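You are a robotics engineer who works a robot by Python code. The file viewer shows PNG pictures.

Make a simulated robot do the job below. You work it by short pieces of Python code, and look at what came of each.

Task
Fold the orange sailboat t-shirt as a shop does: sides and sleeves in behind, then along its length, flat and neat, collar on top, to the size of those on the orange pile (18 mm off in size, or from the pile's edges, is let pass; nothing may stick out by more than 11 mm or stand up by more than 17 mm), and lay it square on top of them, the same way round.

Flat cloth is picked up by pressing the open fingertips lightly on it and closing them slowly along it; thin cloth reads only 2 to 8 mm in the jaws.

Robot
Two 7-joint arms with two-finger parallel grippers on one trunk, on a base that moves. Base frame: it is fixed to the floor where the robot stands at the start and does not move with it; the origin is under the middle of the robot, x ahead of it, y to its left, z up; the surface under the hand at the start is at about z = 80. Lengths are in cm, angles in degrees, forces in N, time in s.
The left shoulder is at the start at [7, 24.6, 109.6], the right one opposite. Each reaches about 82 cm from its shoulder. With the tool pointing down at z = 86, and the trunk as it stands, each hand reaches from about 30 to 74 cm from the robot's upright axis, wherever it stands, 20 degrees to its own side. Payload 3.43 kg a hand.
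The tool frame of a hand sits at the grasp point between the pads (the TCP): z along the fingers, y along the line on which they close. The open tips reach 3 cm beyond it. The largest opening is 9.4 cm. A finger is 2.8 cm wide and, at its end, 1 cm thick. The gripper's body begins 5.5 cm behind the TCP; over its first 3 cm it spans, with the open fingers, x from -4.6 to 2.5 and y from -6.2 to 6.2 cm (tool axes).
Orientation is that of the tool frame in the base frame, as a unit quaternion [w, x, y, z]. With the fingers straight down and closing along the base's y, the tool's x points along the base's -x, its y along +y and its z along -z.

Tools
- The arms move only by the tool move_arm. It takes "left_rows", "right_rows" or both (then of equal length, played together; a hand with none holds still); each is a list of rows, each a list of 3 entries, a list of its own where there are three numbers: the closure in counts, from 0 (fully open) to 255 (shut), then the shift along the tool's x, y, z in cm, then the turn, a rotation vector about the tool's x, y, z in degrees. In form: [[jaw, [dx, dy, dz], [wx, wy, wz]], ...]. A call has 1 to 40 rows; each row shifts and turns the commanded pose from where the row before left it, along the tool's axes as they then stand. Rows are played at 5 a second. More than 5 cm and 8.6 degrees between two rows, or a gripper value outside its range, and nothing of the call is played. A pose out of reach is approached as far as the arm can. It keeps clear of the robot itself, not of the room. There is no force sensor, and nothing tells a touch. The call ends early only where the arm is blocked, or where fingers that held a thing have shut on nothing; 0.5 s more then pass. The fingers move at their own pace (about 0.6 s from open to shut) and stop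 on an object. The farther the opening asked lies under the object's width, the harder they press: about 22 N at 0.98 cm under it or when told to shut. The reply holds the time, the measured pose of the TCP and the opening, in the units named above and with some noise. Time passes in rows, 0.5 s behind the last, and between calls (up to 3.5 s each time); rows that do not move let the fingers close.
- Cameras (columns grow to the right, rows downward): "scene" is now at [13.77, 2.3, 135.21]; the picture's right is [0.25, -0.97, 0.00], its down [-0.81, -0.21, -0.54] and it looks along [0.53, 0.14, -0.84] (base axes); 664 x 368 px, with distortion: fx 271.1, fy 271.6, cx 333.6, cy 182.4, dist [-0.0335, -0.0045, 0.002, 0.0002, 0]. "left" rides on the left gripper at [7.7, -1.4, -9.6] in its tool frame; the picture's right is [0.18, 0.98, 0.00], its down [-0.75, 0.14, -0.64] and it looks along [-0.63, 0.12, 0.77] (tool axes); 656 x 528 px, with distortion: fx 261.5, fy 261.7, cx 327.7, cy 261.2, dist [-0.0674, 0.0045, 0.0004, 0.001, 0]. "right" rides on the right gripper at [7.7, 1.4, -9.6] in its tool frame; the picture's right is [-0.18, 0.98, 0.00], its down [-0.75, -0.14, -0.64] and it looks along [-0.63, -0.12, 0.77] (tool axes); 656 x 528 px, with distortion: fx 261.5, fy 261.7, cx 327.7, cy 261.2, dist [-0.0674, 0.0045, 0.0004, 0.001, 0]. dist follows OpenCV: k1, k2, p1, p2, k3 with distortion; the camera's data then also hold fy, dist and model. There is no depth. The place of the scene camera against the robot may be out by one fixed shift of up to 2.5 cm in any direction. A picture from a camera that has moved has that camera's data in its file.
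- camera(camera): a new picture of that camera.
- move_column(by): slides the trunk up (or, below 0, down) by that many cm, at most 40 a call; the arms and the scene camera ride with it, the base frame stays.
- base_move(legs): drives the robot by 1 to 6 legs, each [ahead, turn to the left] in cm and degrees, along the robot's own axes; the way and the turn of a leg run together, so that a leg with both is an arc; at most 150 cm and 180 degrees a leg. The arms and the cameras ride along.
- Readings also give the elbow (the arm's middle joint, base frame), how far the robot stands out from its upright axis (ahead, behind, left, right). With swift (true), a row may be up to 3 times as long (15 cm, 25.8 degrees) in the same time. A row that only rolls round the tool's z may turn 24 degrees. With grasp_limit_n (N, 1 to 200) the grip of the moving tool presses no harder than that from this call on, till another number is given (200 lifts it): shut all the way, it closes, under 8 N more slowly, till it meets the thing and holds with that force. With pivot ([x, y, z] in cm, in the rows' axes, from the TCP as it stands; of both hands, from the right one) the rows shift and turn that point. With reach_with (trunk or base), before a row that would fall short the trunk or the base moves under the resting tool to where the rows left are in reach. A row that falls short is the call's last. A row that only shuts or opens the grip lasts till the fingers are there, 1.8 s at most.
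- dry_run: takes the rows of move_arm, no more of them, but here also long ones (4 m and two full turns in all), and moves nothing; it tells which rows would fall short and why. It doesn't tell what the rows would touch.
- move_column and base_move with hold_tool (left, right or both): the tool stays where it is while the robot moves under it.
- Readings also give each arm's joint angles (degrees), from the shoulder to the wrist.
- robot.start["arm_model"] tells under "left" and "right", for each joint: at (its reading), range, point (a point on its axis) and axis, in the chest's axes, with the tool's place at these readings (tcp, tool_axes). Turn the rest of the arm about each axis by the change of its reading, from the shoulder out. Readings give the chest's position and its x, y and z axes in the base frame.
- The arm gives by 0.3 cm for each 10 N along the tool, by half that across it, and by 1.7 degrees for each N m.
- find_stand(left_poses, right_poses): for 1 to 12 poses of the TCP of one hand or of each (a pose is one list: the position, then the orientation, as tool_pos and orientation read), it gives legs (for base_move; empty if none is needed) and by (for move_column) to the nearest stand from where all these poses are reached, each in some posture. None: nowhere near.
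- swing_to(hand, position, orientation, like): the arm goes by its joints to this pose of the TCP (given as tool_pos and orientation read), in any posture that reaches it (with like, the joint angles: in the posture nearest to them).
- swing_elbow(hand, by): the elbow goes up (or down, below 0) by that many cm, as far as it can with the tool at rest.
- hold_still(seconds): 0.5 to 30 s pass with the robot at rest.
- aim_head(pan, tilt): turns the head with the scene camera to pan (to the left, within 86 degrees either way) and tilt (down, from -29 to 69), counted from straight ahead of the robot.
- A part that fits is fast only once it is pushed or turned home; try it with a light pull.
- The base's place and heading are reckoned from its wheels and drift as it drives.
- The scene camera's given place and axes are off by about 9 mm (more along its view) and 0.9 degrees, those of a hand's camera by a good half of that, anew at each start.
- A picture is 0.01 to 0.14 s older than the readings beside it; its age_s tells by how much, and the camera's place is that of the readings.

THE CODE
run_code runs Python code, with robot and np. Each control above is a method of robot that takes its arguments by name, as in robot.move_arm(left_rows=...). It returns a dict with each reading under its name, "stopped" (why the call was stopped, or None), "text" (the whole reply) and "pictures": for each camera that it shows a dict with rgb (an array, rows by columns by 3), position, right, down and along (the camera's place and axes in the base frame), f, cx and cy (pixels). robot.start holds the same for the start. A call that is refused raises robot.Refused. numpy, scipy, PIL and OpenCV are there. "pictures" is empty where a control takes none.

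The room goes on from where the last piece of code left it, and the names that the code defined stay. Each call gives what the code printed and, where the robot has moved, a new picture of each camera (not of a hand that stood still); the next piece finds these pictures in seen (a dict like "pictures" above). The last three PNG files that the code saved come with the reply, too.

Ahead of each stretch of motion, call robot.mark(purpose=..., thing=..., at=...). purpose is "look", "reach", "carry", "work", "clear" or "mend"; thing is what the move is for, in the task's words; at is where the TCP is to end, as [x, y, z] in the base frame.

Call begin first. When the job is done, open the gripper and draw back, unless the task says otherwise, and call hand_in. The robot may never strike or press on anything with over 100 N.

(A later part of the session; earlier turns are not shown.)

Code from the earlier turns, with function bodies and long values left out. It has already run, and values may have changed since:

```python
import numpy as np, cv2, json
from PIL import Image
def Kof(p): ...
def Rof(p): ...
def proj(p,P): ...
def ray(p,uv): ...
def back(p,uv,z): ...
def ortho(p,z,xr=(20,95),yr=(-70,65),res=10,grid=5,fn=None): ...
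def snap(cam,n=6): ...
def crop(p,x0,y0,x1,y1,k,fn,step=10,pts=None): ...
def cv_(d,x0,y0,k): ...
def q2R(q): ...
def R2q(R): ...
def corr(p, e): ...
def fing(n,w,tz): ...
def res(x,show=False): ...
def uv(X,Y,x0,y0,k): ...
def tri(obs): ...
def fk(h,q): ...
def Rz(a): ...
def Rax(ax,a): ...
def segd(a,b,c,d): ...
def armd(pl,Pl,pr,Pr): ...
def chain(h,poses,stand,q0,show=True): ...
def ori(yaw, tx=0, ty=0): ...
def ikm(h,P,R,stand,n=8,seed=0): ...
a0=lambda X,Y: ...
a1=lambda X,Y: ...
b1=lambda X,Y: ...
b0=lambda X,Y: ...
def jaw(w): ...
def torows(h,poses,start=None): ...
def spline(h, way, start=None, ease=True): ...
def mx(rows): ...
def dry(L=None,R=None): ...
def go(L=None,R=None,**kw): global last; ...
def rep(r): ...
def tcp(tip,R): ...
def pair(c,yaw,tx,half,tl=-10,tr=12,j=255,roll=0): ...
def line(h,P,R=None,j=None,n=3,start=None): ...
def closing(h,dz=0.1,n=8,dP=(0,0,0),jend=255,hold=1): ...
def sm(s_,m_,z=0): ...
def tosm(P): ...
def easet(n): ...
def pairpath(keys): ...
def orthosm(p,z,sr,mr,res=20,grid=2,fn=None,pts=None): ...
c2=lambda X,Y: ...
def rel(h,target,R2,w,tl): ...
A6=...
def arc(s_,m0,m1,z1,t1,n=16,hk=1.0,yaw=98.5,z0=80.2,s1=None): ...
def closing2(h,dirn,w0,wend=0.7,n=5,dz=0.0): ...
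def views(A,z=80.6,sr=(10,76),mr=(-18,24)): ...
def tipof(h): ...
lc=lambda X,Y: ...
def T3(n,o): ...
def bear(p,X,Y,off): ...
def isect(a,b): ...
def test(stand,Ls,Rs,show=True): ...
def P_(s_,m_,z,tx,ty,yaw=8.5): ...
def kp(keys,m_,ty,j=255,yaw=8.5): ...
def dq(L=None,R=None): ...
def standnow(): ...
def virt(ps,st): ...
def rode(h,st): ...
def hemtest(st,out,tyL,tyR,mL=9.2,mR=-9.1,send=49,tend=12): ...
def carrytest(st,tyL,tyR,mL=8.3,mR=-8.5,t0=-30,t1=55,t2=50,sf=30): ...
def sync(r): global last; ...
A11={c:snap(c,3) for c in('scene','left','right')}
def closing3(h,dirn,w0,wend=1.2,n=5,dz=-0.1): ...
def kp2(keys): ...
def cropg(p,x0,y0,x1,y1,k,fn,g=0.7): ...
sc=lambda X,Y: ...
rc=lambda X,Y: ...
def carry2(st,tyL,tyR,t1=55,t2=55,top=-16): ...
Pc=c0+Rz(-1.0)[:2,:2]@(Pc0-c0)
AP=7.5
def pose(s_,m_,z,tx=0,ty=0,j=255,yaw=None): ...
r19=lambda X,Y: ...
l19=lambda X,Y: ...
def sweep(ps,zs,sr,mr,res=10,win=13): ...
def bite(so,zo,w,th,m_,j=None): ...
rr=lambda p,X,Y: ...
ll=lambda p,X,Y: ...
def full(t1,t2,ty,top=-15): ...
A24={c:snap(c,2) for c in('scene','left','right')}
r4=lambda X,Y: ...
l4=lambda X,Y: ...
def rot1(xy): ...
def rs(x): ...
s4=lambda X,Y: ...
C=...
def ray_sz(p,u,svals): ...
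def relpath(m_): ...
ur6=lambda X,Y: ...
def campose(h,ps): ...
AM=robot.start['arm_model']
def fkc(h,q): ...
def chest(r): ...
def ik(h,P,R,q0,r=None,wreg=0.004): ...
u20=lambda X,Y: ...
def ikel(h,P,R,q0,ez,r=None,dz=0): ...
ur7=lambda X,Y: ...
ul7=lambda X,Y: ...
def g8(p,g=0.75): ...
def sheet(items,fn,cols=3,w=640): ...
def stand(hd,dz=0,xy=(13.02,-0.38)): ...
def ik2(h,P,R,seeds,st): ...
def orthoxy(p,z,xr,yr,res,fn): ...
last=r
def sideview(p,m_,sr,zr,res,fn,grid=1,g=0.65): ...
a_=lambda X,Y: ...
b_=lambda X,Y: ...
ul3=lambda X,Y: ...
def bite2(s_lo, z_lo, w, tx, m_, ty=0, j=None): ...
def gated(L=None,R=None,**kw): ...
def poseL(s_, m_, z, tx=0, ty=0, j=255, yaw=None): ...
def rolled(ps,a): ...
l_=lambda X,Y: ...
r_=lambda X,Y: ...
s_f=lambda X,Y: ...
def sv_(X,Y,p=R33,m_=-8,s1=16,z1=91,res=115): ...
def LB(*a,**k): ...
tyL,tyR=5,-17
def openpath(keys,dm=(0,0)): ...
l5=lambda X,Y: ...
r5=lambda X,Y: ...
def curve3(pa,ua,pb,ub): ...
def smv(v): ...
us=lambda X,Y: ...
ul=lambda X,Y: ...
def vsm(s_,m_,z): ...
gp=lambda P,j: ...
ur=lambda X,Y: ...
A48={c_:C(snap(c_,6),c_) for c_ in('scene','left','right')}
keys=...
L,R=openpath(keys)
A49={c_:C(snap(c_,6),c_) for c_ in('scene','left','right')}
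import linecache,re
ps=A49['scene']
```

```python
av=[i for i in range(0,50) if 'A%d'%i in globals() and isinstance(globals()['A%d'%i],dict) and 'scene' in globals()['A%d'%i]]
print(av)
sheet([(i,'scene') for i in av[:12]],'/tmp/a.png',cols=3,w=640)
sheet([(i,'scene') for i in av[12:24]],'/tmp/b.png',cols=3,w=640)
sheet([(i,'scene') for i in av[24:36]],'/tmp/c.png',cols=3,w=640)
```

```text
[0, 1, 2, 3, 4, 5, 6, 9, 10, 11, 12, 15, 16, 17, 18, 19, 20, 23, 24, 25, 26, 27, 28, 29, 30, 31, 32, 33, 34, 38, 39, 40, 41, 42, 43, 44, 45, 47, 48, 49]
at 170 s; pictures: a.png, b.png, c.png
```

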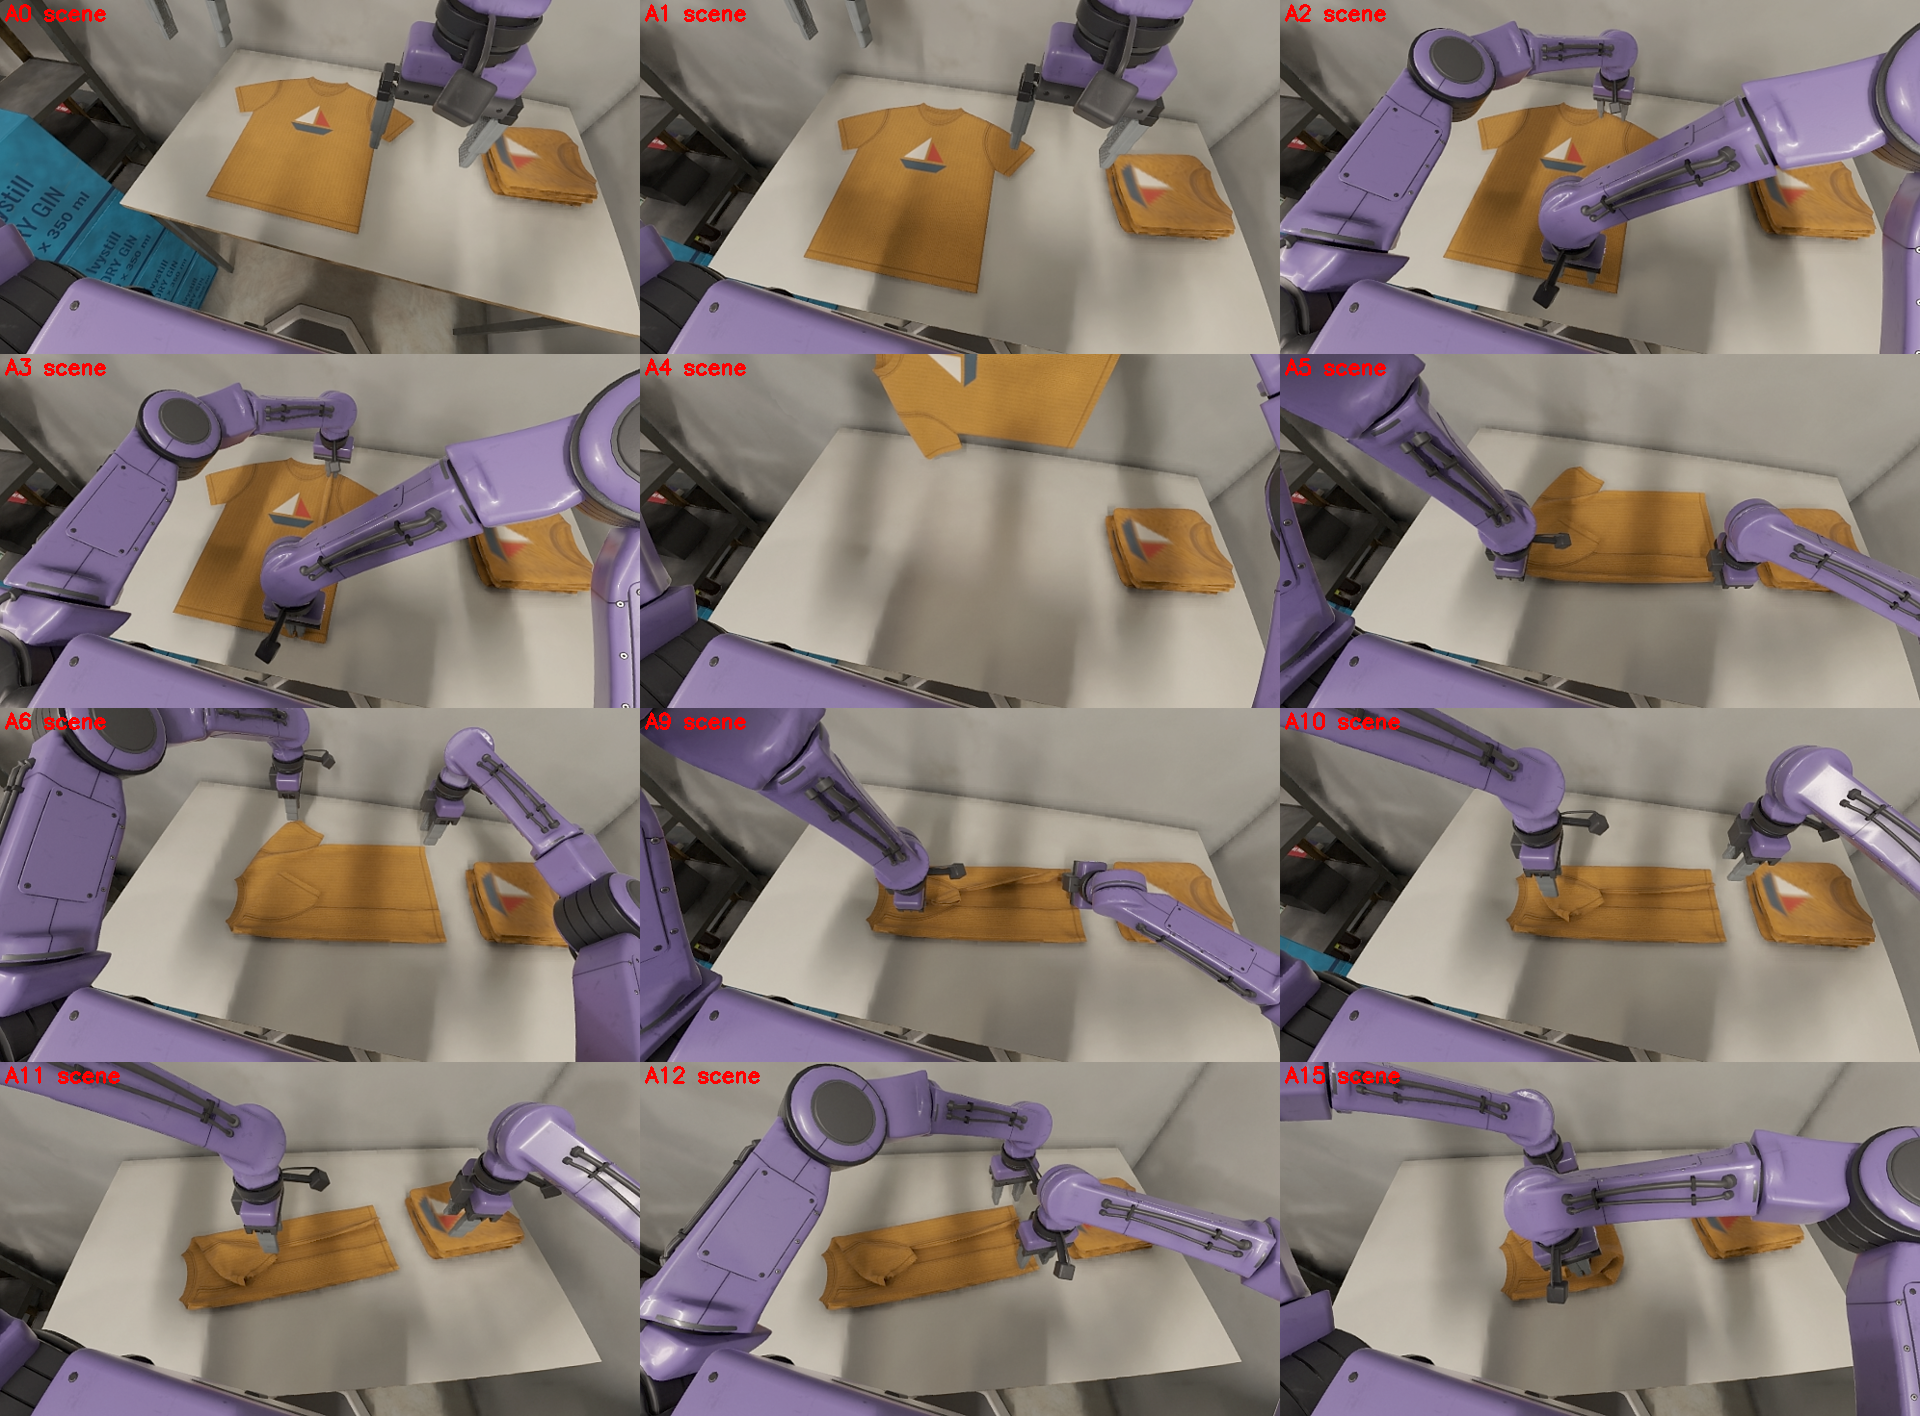

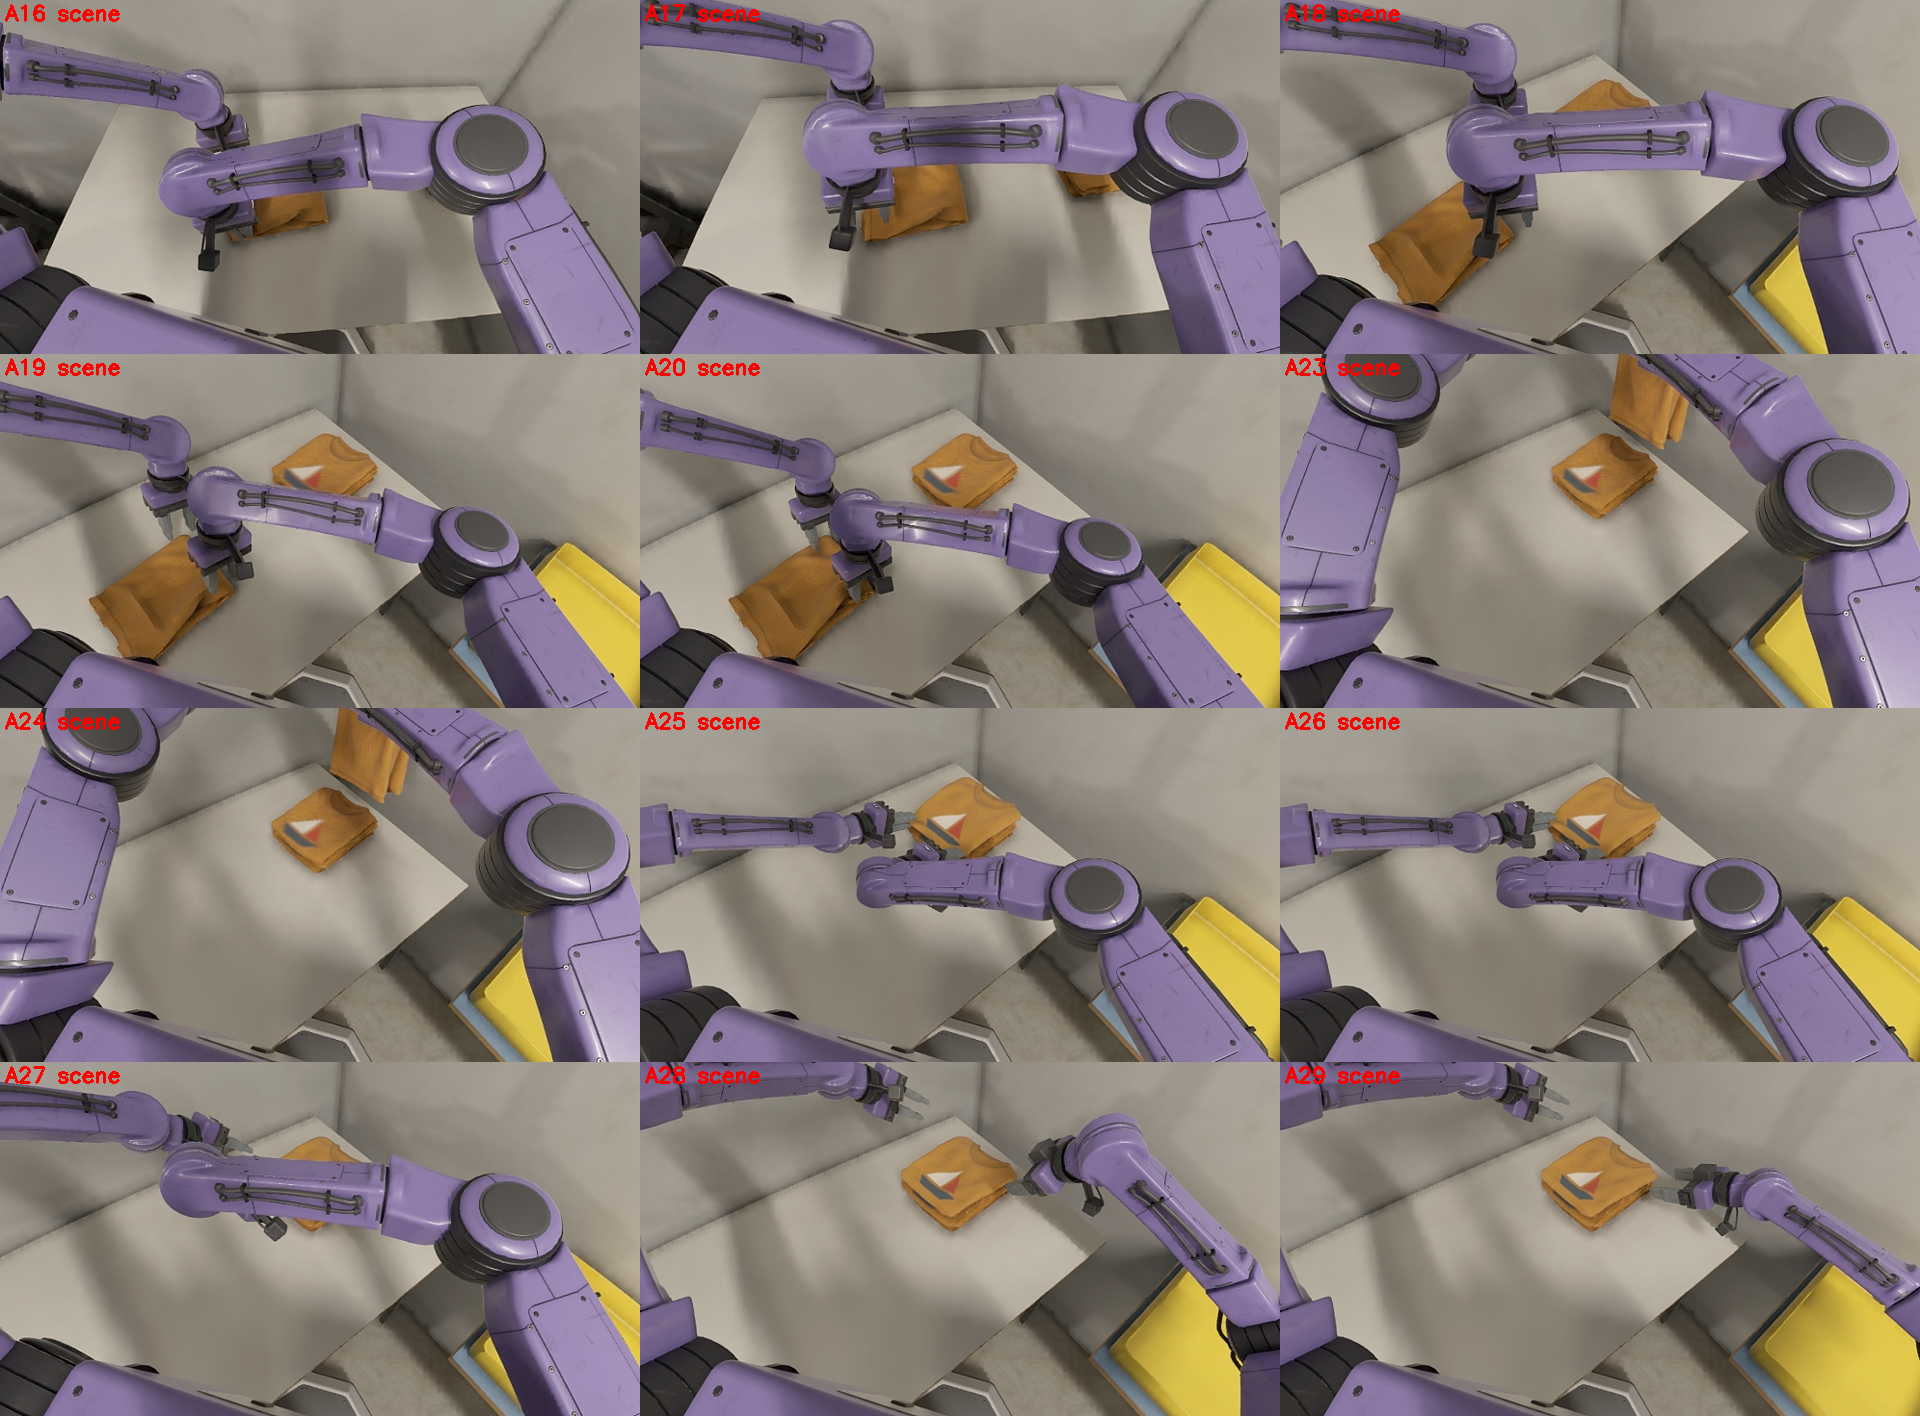

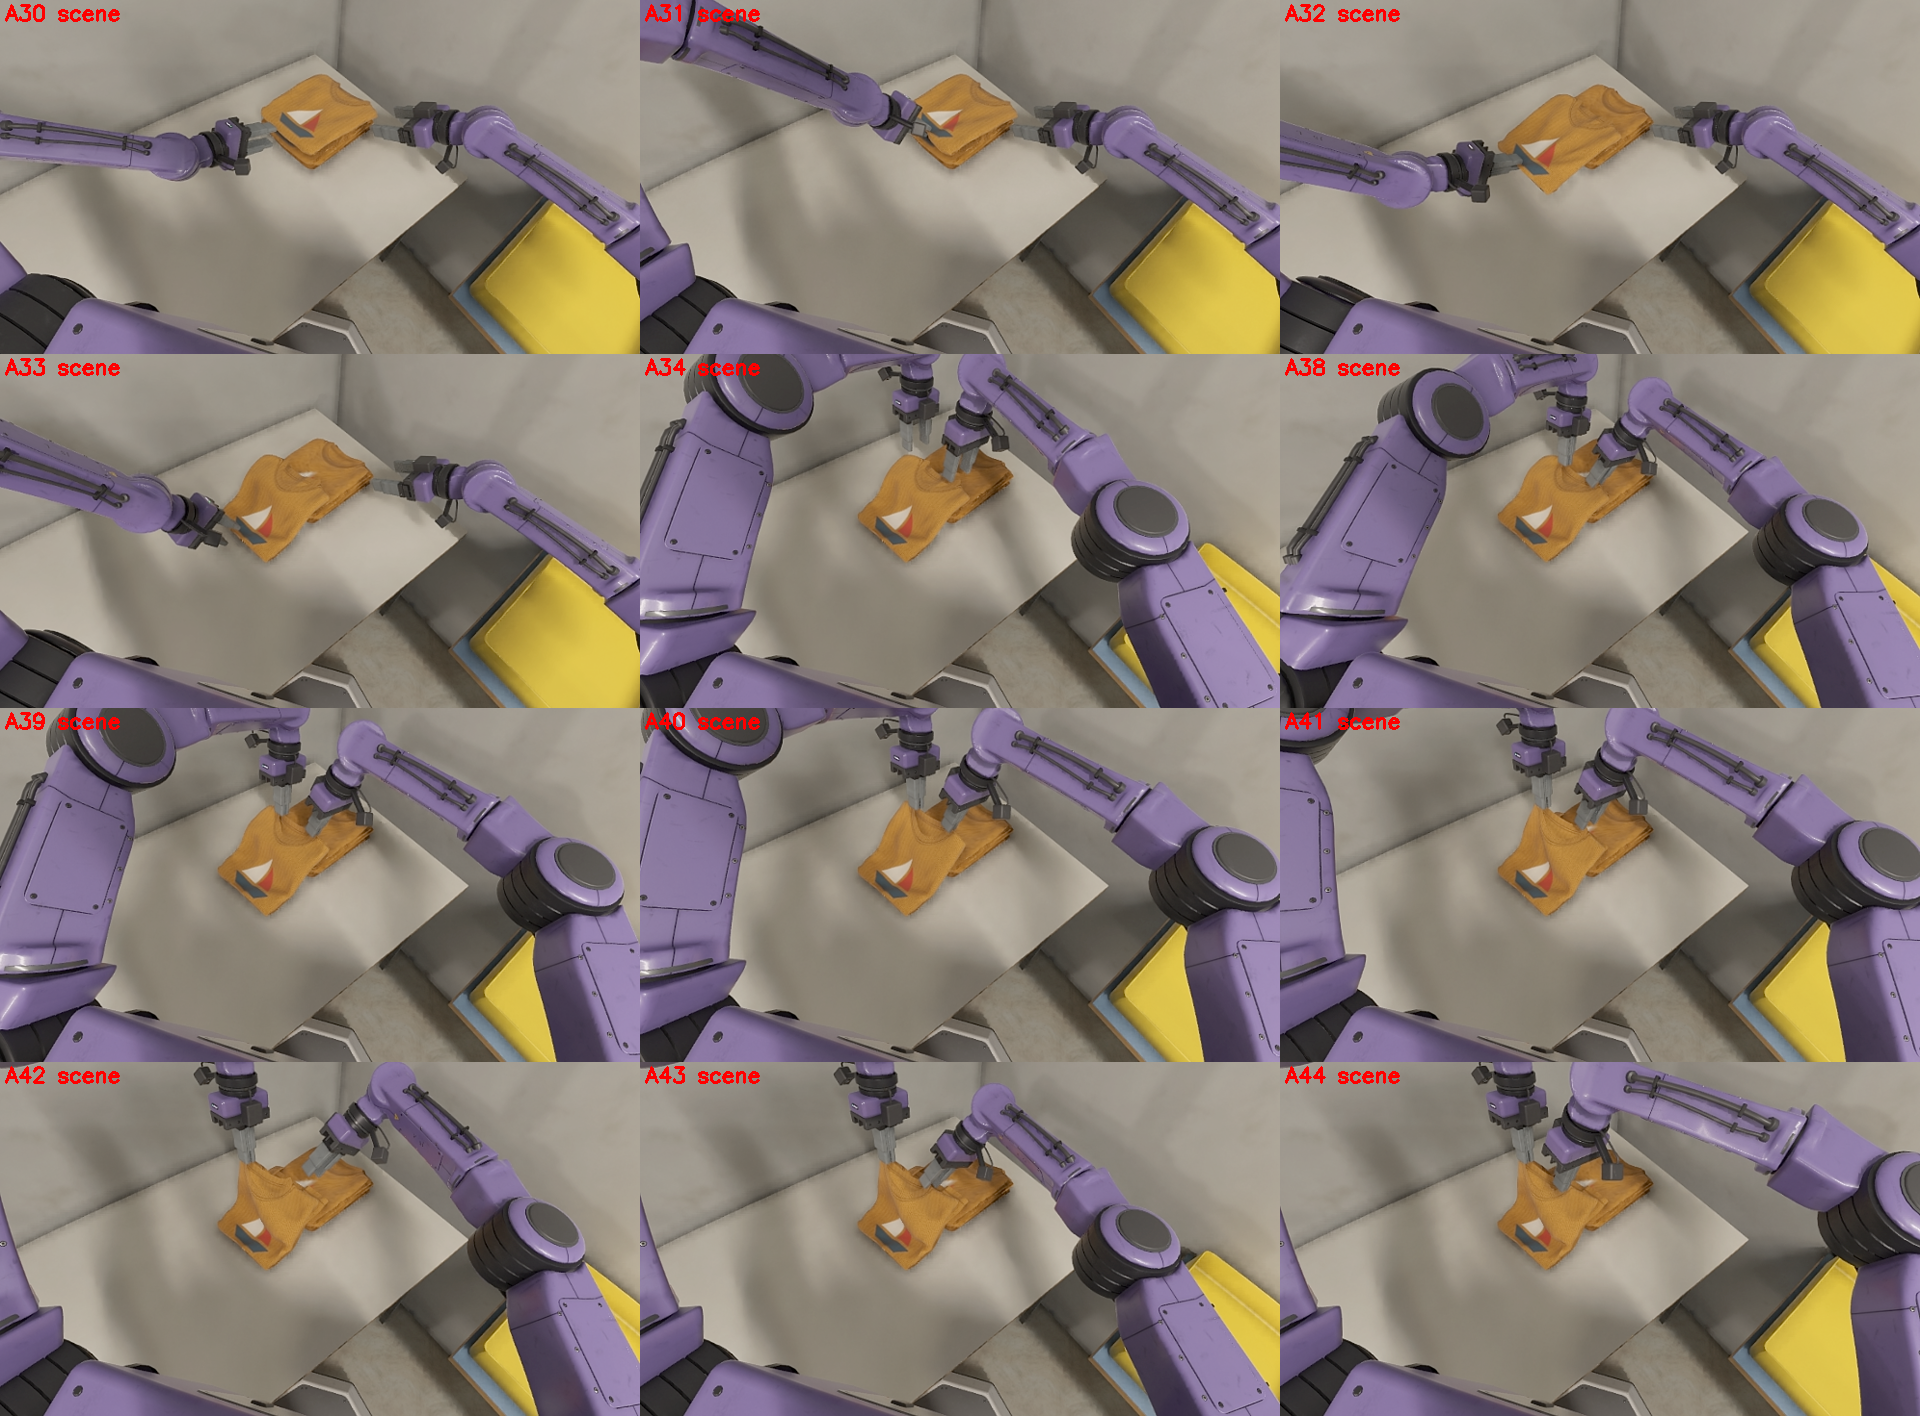

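```python
def Cc(p,c): return p if p.get('_c') else p
for i in (6,11,19): print(i,globals()['A%d'%i]['scene']['position'])
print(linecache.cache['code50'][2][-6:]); 
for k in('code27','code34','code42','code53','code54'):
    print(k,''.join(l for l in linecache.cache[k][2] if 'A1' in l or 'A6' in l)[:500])
o1=orthosm(C(A6['scene'],'scene'),80.5,(15,75),(-14,26),res=22)
o2=orthosm(C(A11['scene'],'scene'),80.7,(15,75),(-14,14),res=22)
Image.fromarray(np.vstack([o1,o2])).save('/tmp/a.png')
sheet([(17,'left'),(17,'right'),(19,'left'),(19,'right'),(23,'left'),(23,'right')],'/tmp/b.png',cols=3,w=640)
cropg(A24['scene'],320,0,440,110,9,'/tmp/c.png',0.6)
```

```text
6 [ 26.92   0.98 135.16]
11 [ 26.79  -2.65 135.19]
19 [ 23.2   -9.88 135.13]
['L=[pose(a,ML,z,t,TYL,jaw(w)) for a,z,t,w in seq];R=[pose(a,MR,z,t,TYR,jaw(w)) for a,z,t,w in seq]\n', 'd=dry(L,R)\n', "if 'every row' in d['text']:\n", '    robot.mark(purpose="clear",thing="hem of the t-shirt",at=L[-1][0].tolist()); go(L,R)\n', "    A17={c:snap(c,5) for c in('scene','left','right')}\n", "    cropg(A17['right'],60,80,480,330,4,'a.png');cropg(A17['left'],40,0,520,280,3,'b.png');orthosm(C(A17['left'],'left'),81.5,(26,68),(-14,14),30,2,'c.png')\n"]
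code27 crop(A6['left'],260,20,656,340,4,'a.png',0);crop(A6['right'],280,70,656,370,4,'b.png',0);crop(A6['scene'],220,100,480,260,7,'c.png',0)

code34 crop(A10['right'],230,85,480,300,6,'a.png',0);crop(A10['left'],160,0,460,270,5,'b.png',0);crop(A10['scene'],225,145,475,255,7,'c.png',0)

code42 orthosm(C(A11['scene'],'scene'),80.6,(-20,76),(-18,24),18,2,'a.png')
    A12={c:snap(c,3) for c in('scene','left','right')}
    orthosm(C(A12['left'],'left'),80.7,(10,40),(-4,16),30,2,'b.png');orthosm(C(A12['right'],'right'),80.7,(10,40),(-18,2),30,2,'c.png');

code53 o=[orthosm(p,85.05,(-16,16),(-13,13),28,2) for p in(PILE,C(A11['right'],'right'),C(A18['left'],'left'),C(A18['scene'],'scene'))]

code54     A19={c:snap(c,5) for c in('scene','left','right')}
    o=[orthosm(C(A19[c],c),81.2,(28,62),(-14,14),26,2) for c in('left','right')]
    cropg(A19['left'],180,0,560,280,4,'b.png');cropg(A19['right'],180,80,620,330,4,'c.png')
at 170 s; pictures: a.png, b.png, c.png
```

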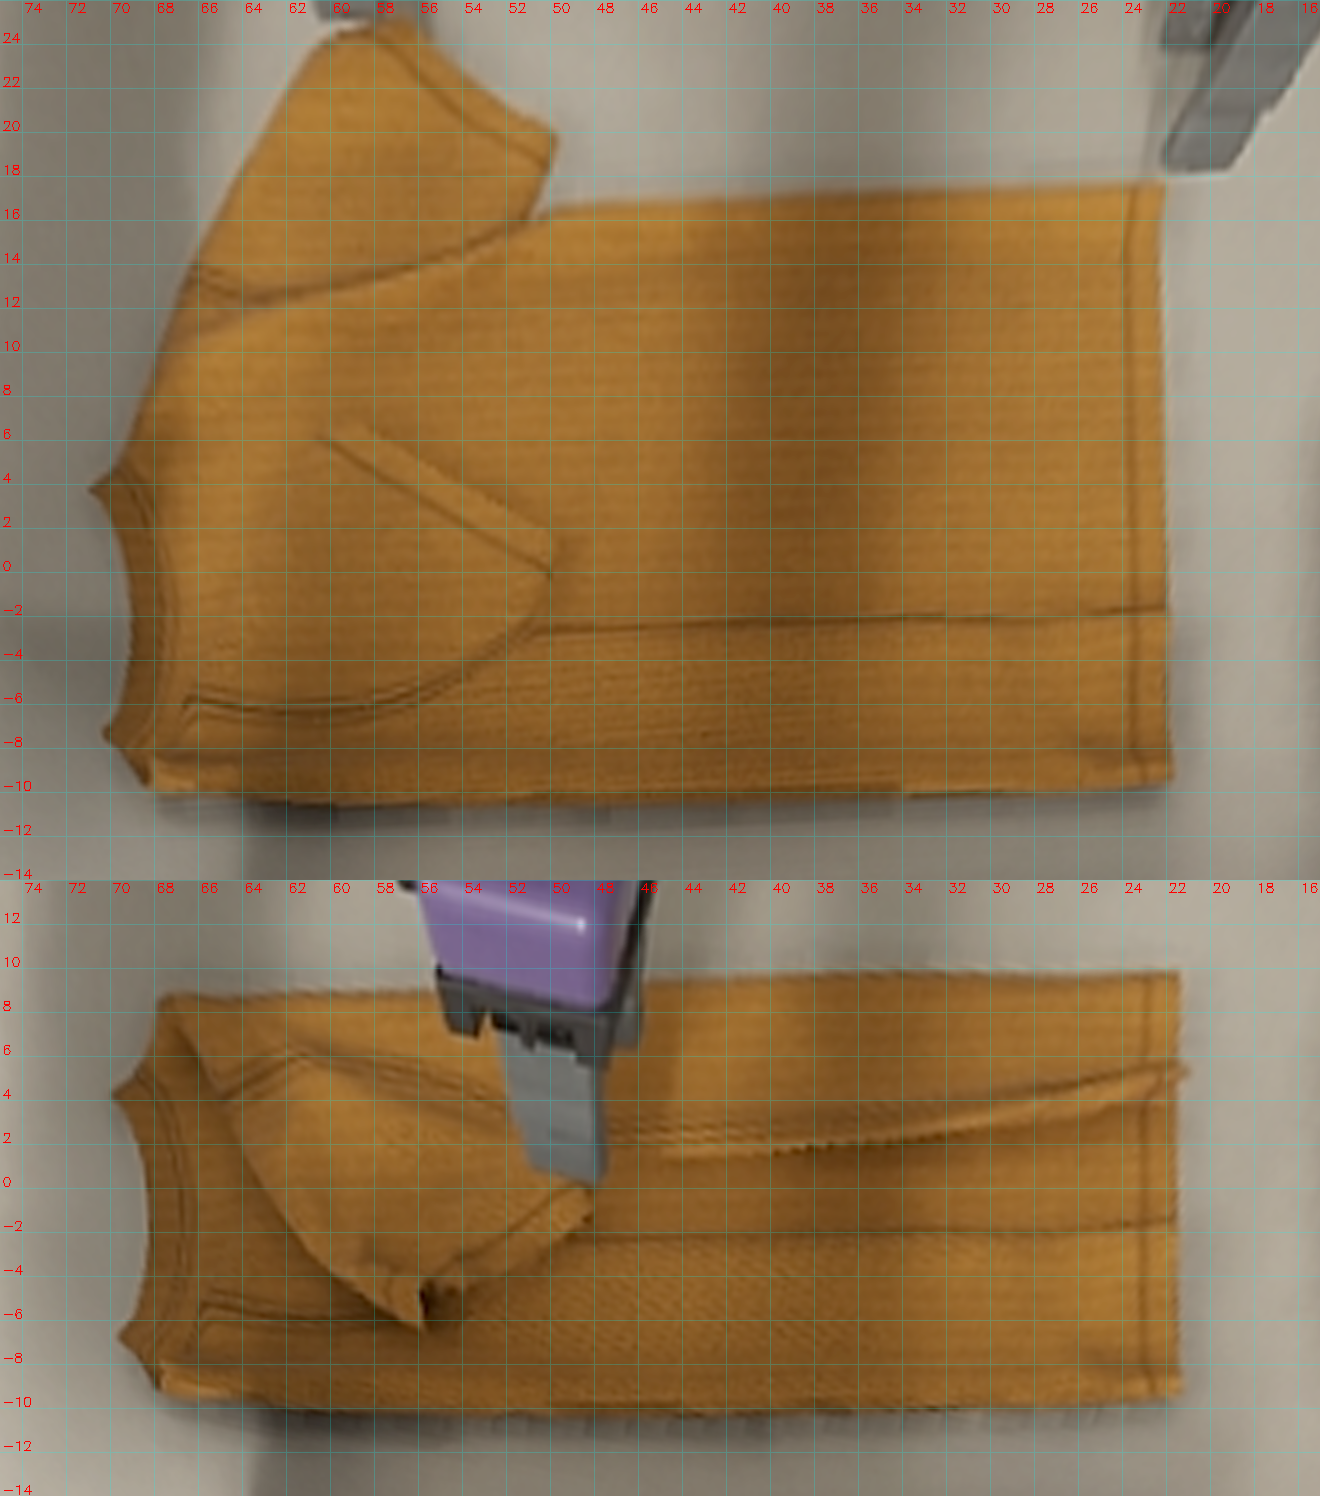

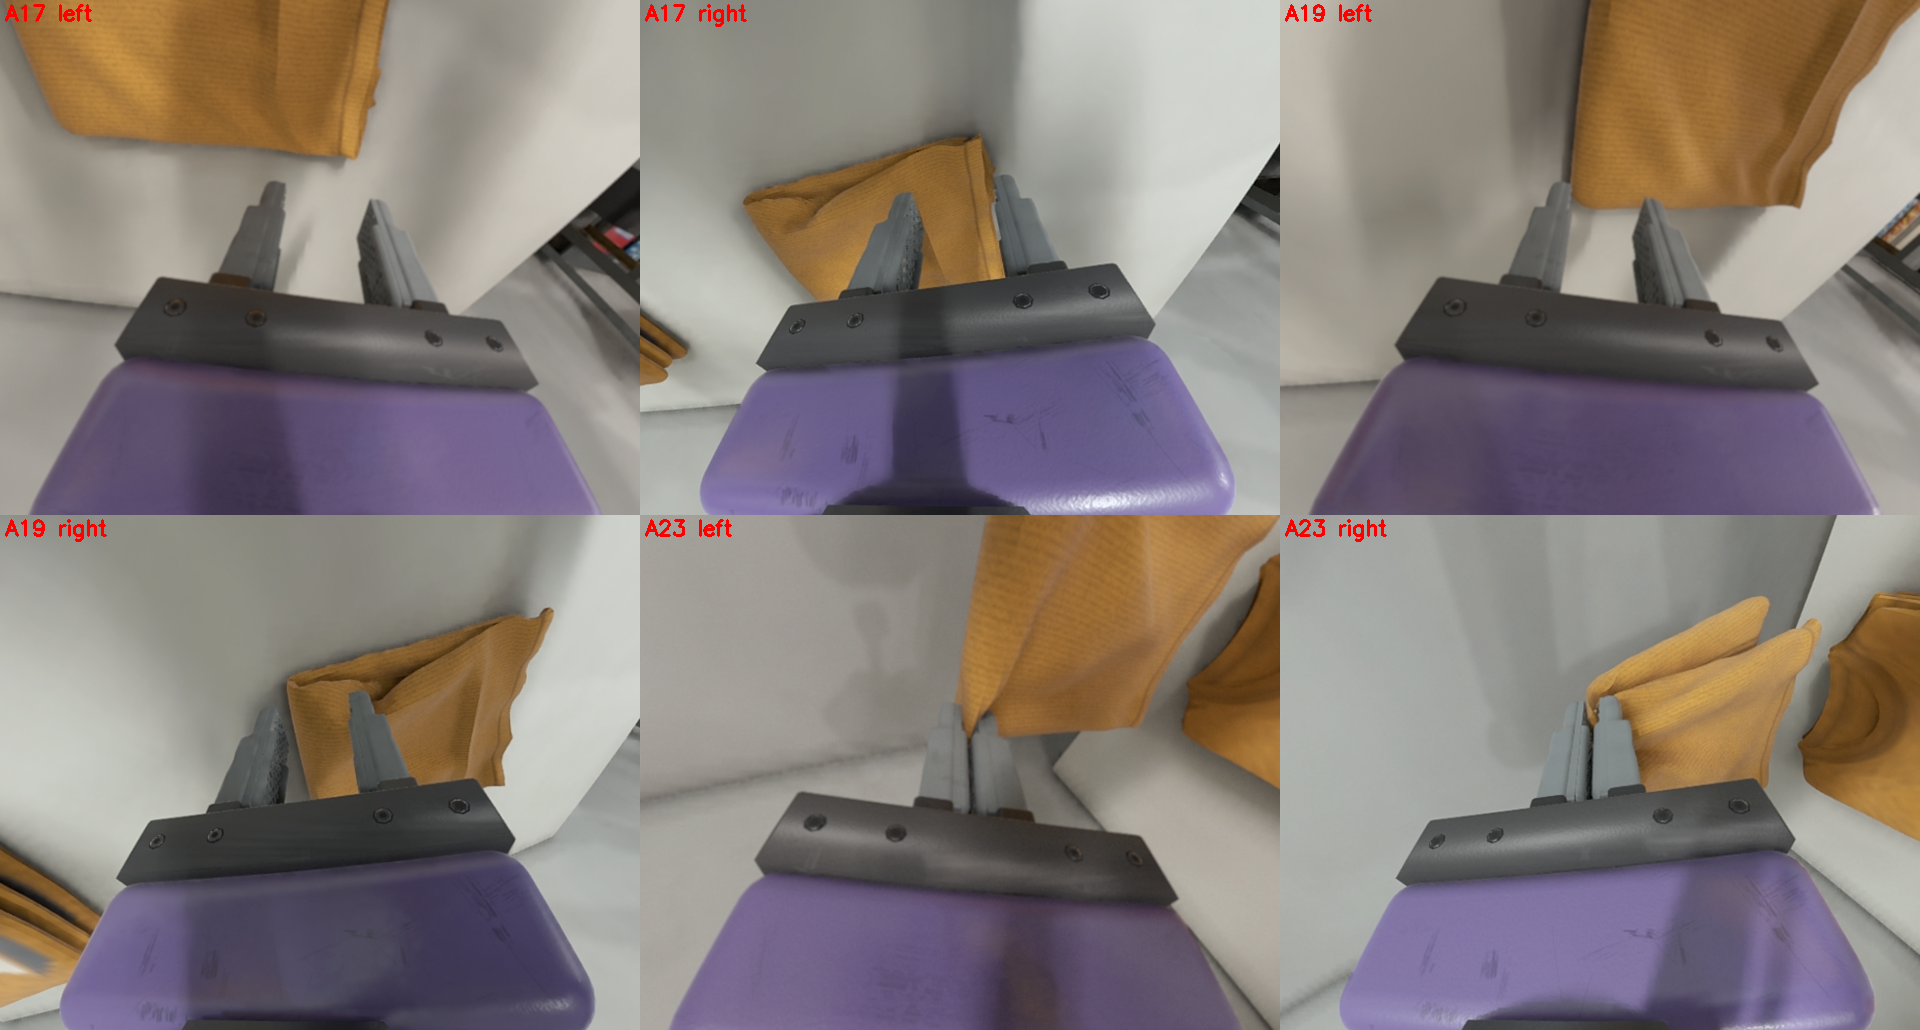

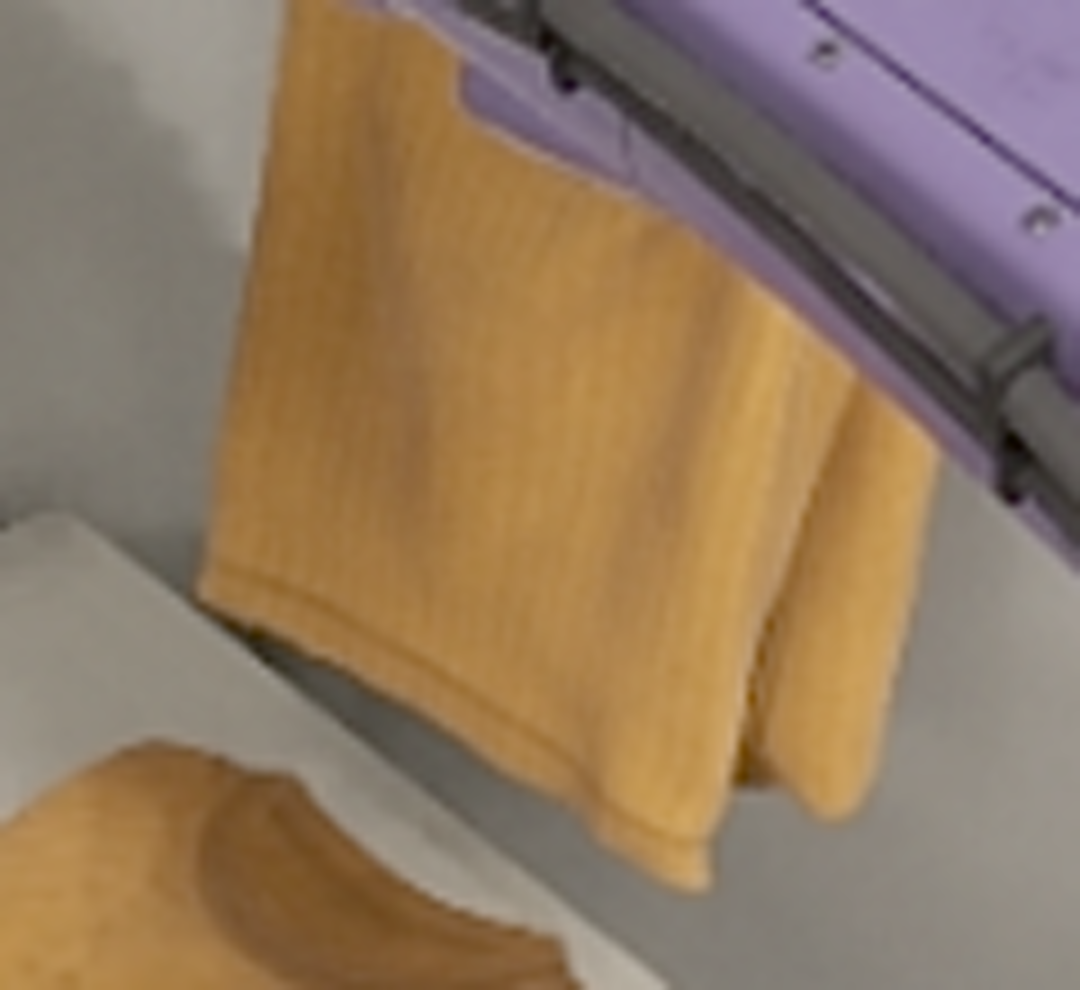

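```python
for hd in(-20,-12,-5):
    st=stand(hd); o=[]
    for h,ps_ in(('left',poseL(52,5.2,82,-46,5)),('right',pose(52,-6,82,-46,-24)),('left',poseL(68,5.2,81.5,0,5)),('right',pose(68,-6,81.5,0,-20)),('right',pose(68,-6,81.5,-15,-20)),('left',poseL(71,5.2,81.5,15,5)),('right',pose(71,-6,81.5,0,-20))):
        q,e,el=ik(h,ps_[0],ps_[1],np.array(last[h+'_joint angles'],float),st); o.append(round(e,1))
    print(hd,o)
robot.mark(purpose="mend",thing="orange sailboat t-shirt",at=[float(v) for v in pose(68,-6,81.5,-10,-20)[0]])
r=robot.base_move(legs=[[0,42]],hold_tool='both'); rep(r); print(r['text'])
```

```text
-20 [np.float64(0.0), np.float64(0.0), np.float64(0.0), np.float64(7.2), np.float64(2.8), np.float64(0.0), np.float64(9.6)]
-12 [np.float64(0.0), np.float64(0.0), np.float64(4.0), np.float64(4.1), np.float64(0.0), np.float64(0.0), np.float64(6.6)]
-5 [np.float64(0.0), np.float64(0.0), np.float64(0.0), np.float64(1.2), np.float64(0.0), np.float64(4.3), np.float64(3.7)]
t 173.0 stopped None chest [13.02, -0.39, 109.54]
left [62.05  6.18 84.02] off [ 0.    0.42 -0.06] [-0.2 -0.4  0.1] w 0.25 q [121.6, 55.0, 30.9, 113.8, -33.1, -122.8, -41.1] elbow [61.9, 20.1, 116.7]
right [49.58  4.56 84.04] off [0.13 0.28 0.14] [ 0.3 -0.2  0.5] w 0.31 q [99.7, -14.3, 62.3, 96.8, -80.1, -9.6, 70.1] elbow [29.1, -34.1, 112.8]
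time: 173.0
left_tool_pos: [62.05, 6.18, 84.02]
left_orientation: [-0.385, 0.917, 0.079, -0.063]
left_width: 0.25
left_joint angles: [121.6, 55.0, 30.9, 113.8, -33.1, -122.8, -41.1]
left_elbow: [61.9, 20.1, 116.7]
right_tool_pos: [49.58, 4.56, 84.04]
right_orientation: [0.166, 0.018, 0.903, 0.397]
right_width: 0.31
right_joint angles: [99.7, -14.3, 62.3, 96.8, -80.1, -9.6, 70.1]
right_elbow: [29.1, -34.1, 112.8]
trunk travel left (down, up): [-67.6, 16.4]
robot x, y, heading: [13.3, -0.22, -40.6]
stands out: [49.0, 27.0, 56.0, 31.0]
chest position: [13.02, -0.39, 109.54]
chest axes: [[0.7555, -0.6551, -0.0002], [0.6551, 0.7555, 0.0], [0.0001, -0.0001, 1.0]]
head pan, tilt: [14.7, 57.1]
cut short: leg 1
at 173 s; pictures: scene, right, left
```

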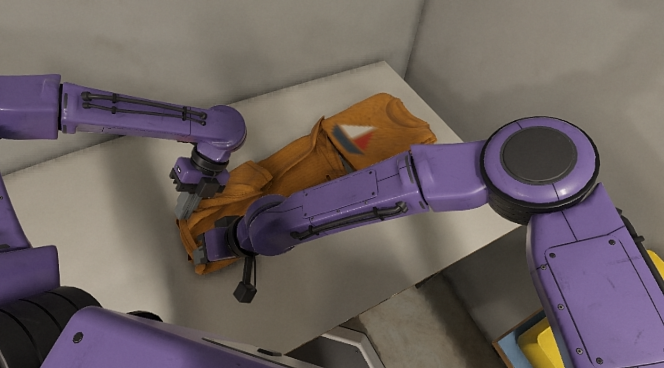

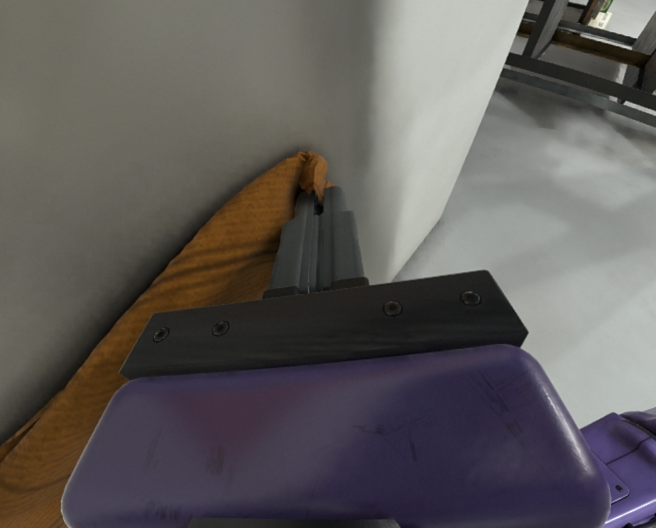

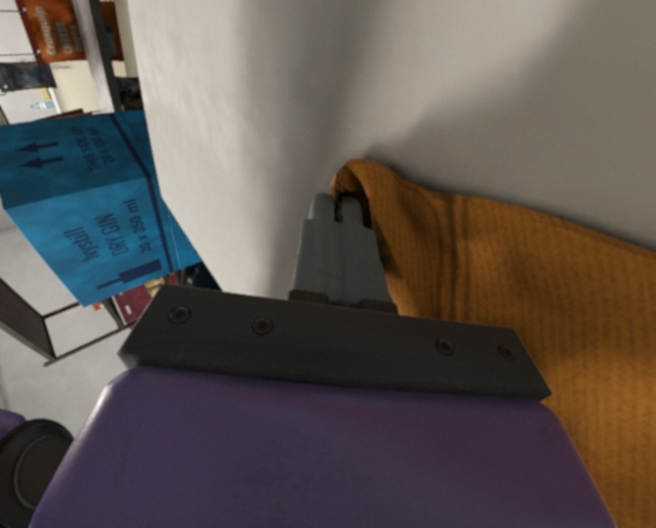

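```python
q0=np.array(last['right_joint angles'],float); ql=np.array(last['left_joint angles'],float)
for s_,tx,ty in((56,-25,-15),(58,-30,-12),(58,-25,-15),(60,-35,-12),(56,-20,-15)):
    o=[]
    q=q0.copy(); q2=ql.copy()
    for hd in(-40.6,-30,-20,-10,-3):
        p=pose(s_,-6,82,tx,ty); q,e,el=ik('right',p[0],p[1],q,stand(hd))
        p=poseL(s_,5.2,82,tx,5); q2,e2,el=ik('left',p[0],p[1],q2,stand(hd))
        o.append((round(e,1),int(q[3]),int(q[5]),round(e2,1)))
    print(s_,tx,ty,[tuple(float(v) for v in x) for x in o])
print(AM['right']['range'],AM['left']['range'])
```

```text
56 -25 -15 [(0.0, 84.0, -67.0, 0.0), (0.0, 93.0, -66.0, 0.0), (0.0, 101.0, -66.0, 0.0), (0.0, 110.0, -67.0, 0.0), (0.0, 116.0, -67.0, 0.0)]
58 -30 -12 [(0.4, 81.0, -75.0, 0.0), (0.0, 89.0, -75.0, 0.0), (0.0, 98.0, -75.0, 0.0), (0.0, 107.0, -75.0, 0.0), (0.0, 113.0, -76.0, 0.0)]
58 -25 -15 [(1.0, 85.0, -81.0, 0.0), (0.0, 90.0, -82.0, 0.0), (0.0, 98.0, -83.0, 0.0), (0.0, 107.0, -85.0, 0.0), (0.0, 113.0, -86.0, 0.0)]
60 -35 -12 [(0.6, 81.0, -71.0, 0.0), (0.0, 88.0, -71.0, 6.7), (0.0, 97.0, -71.0, 13.6), (0.0, 106.0, -71.0, 18.6), (0.0, 112.0, -72.0, 21.7)]
56 -20 -15 [(0.9, 85.0, -85.0, 0.0), (0.0, 91.0, -87.0, 0.0), (0.0, 99.0, -88.0, 0.0), (0.0, 108.0, -90.0, 0.0), (0.0, 114.0, -91.0, 0.0)]
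[[-66.0, 170.0], [-23.0, 147.0], [-147.0, 147.0], [2.0, 144.0], [-164.0, 164.0], [-164.0, 164.0], [-172.0, 172.0]] [[-66.0, 170.0], [-23.0, 147.0], [-147.0, 147.0], [2.0, 144.0], [-164.0, 164.0], [-164.0, 164.0], [-172.0, 172.0]]
at 173 s; pictures: none, as the robot has not moved
```

```python
sync(r)
tyR=-16
L=spline('left',[(6,*poseL(56,5.2,82.2,-26,tyL))]); R=spline('right',[(6,*pose(56,-6,82.2,-26,tyR))])
r=gated(L,R)
r=robot.base_move(legs=[[0,36]],hold_tool='both'); rep(r); sync(r); print(r['text'][-330:])
```

```text
every row is in reach {'left': (np.float64(1.04), np.float64(4.55)), 'right': (np.float64(1.04), np.float64(5.0))}
t 175.9 stopped None chest [13.04, -0.38, 109.61]
left [61.43 10.49 84.9 ] off [ 0.01 -0.06  0.01] [ 0.1 -0.2  0.1] w 0.25 q [139.9, 92.9, 26.5, 128.8, -45.6, -136.3, -40.7] elbow [54.9, 34.3, 107.8]
right [49.26  9.03 84.81] off [0.03 0.03 0.02] [-0. -0.  0.] w 0.31 q [76.7, -22.4, 83.2, 85.7, -86.1, -67.2, 83.4] elbow [30.0, -29.5, 103.4]
t 182.1 stopped None chest [13.01, -0.37, 109.59]
left [61.09 11.67 84.88] off [-0.33  1.12 -0.01] [ 0.2 -0.1  1.5] w 0.25 q [108.9, 20.0, 54.1, 92.4, -39.2, -106.6, -70.0] elbow [49.0, 29.7, 117.0]
right [49.01  9.86 84.81] off [-0.22  0.86  0.02] [ 0.  -0.3  1.5] w 0.31 q [82.6, 15.6, 81.5, 115.6, -100.4, -68.9, 117.3] elbow [46.4, -32.1, 105.5]
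, 115.6, -100.4, -68.9, 117.3]
right_elbow: [46.4, -32.1, 105.5]
trunk travel left (down, up): [-67.6, 16.4]
robot x, y, heading: [12.97, -0.22, -3.7]
stands out: [59.0, 27.0, 40.0, 36.0]
chest position: [13.01, -0.37, 109.59]
chest axes: [[0.998, -0.0628, 0.0], [0.0628, 0.998, 0.0], [0.0, 0.0, 1.0]]
head pan, tilt: [14.7, 57.1]
at 182 s; pictures: scene, right, left
```

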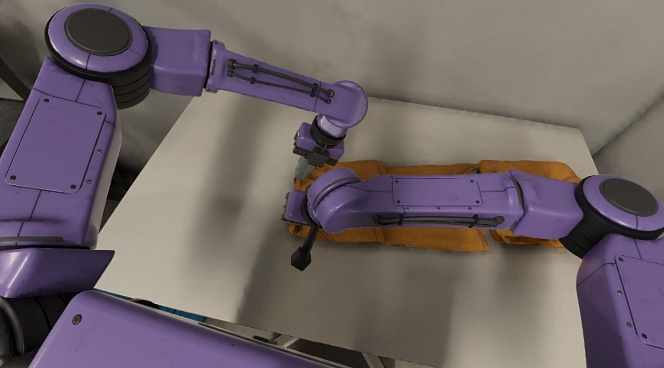

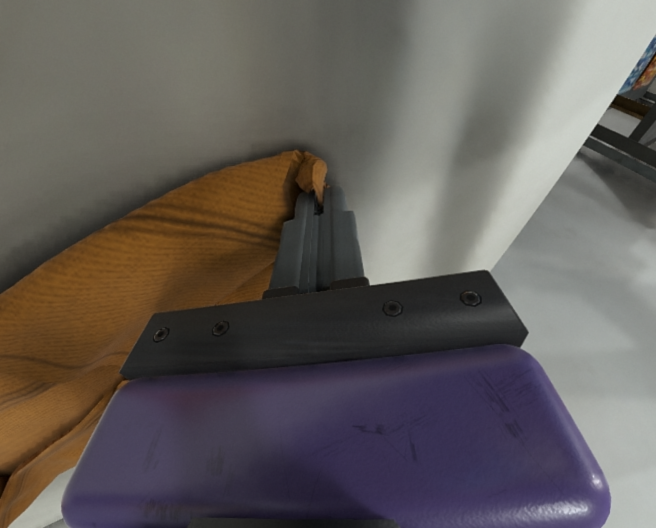

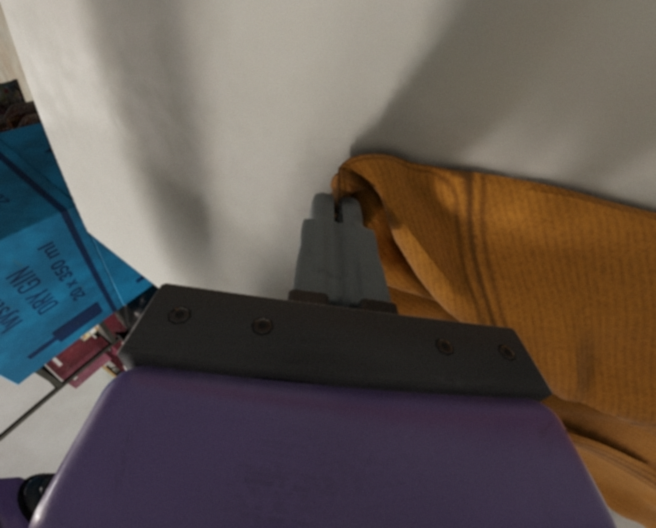

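```python
L=spline('left',[(9,*poseL(66,5.2,81.6,-8,tyL))]); R=spline('right',[(9,*pose(66,-6,81.6,-10,-12))])
seq=[(66.7,81.7,1.8),(67.6,81.7,3.0),(68.6,81.8,3.4),(69.6,82.2,3.4),(70,83.6,3.4)]
L+=[poseL(a,5.2,z,-8-i,tyL,jaw(w_)) for i,(a,z,w_) in enumerate(seq)]; R+=[pose(a,-6,z,-10-2*i,-12,jaw(w_)) for i,(a,z,w_) in enumerate(seq)]
L2=spline('left',[(4,*poseL(69,7,91,-8,tyL,jaw(3.6))),(16,*poseL(66,13,97,0,0,jaw(3.6)))],start=L[-1])
R2=spline('right',[(4,*pose(66,-7,91,-15,-12,jaw(3.6))),(16,*pose(22,-6,95,0,-10,jaw(3.6)))],start=R[-1])
print(dq(L,R)); print({h:mx(torows(h,W)) for h,W in(('left',L+L2),('right',R+R2))})
```

```text
every row is in reach
{'left': (np.float64(2.31), np.float64(2.48)), 'right': (np.float64(5.64), np.float64(2.25))}
at 182 s; pictures: scene
```

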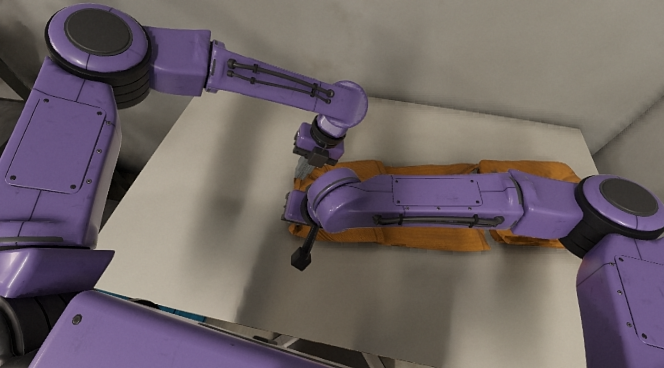

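```python
L2=spline('left',[(4,*poseL(69,7,91,-8,tyL,jaw(3.6))),(19,*poseL(66,13,97,0,0,jaw(3.6)))],start=L[-1])
R2=spline('right',[(4,*pose(66,-7,91,-15,-12,jaw(3.6))),(19,*pose(22,-6,95,0,-10,jaw(3.6)))],start=R[-1])
robot.mark(purpose="mend",thing="orange sailboat t-shirt",at=[float(v) for v in R[8][0]])
r=gated(L+L2,R+R2)
A50={c_:C(snap(c_,6),c_) for c_ in('scene','left','right')}
orthosm(A50['scene'],80.7,(10,76),(-16,16),res=28,fn='/tmp/a.png')
sheet([(50,'left'),(50,'right')],'/tmp/b.png',cols=2,w=950)
```

```text
every row is in reach {'left': (np.float64(2.32), np.float64(2.48)), 'right': (np.float64(4.45), np.float64(2.25))}
t 189.2 stopped None chest [13.01, -0.37, 109.57]
left [ 67.39  22.75 100.02] off [-0.02 -0.    0.02] [ 0.1 -0.1  0.1] w 3.64 q [121.6, 50.8, 64.1, 94.7, -36.9, -106.8, -95.7] elbow [40.8, 43.3, 119.2]
right [ 53.81 -23.47  97.95] off [ 0.01 -0.05 -0.  ] [0.  0.3 0.1] w 3.42 q [98.3, 64.8, 94.5, 127.9, -51.3, -111.3, 88.3] elbow [31.6, -51.2, 112.0]
at 189 s; pictures: scene, right, left, a.png, b.png
```

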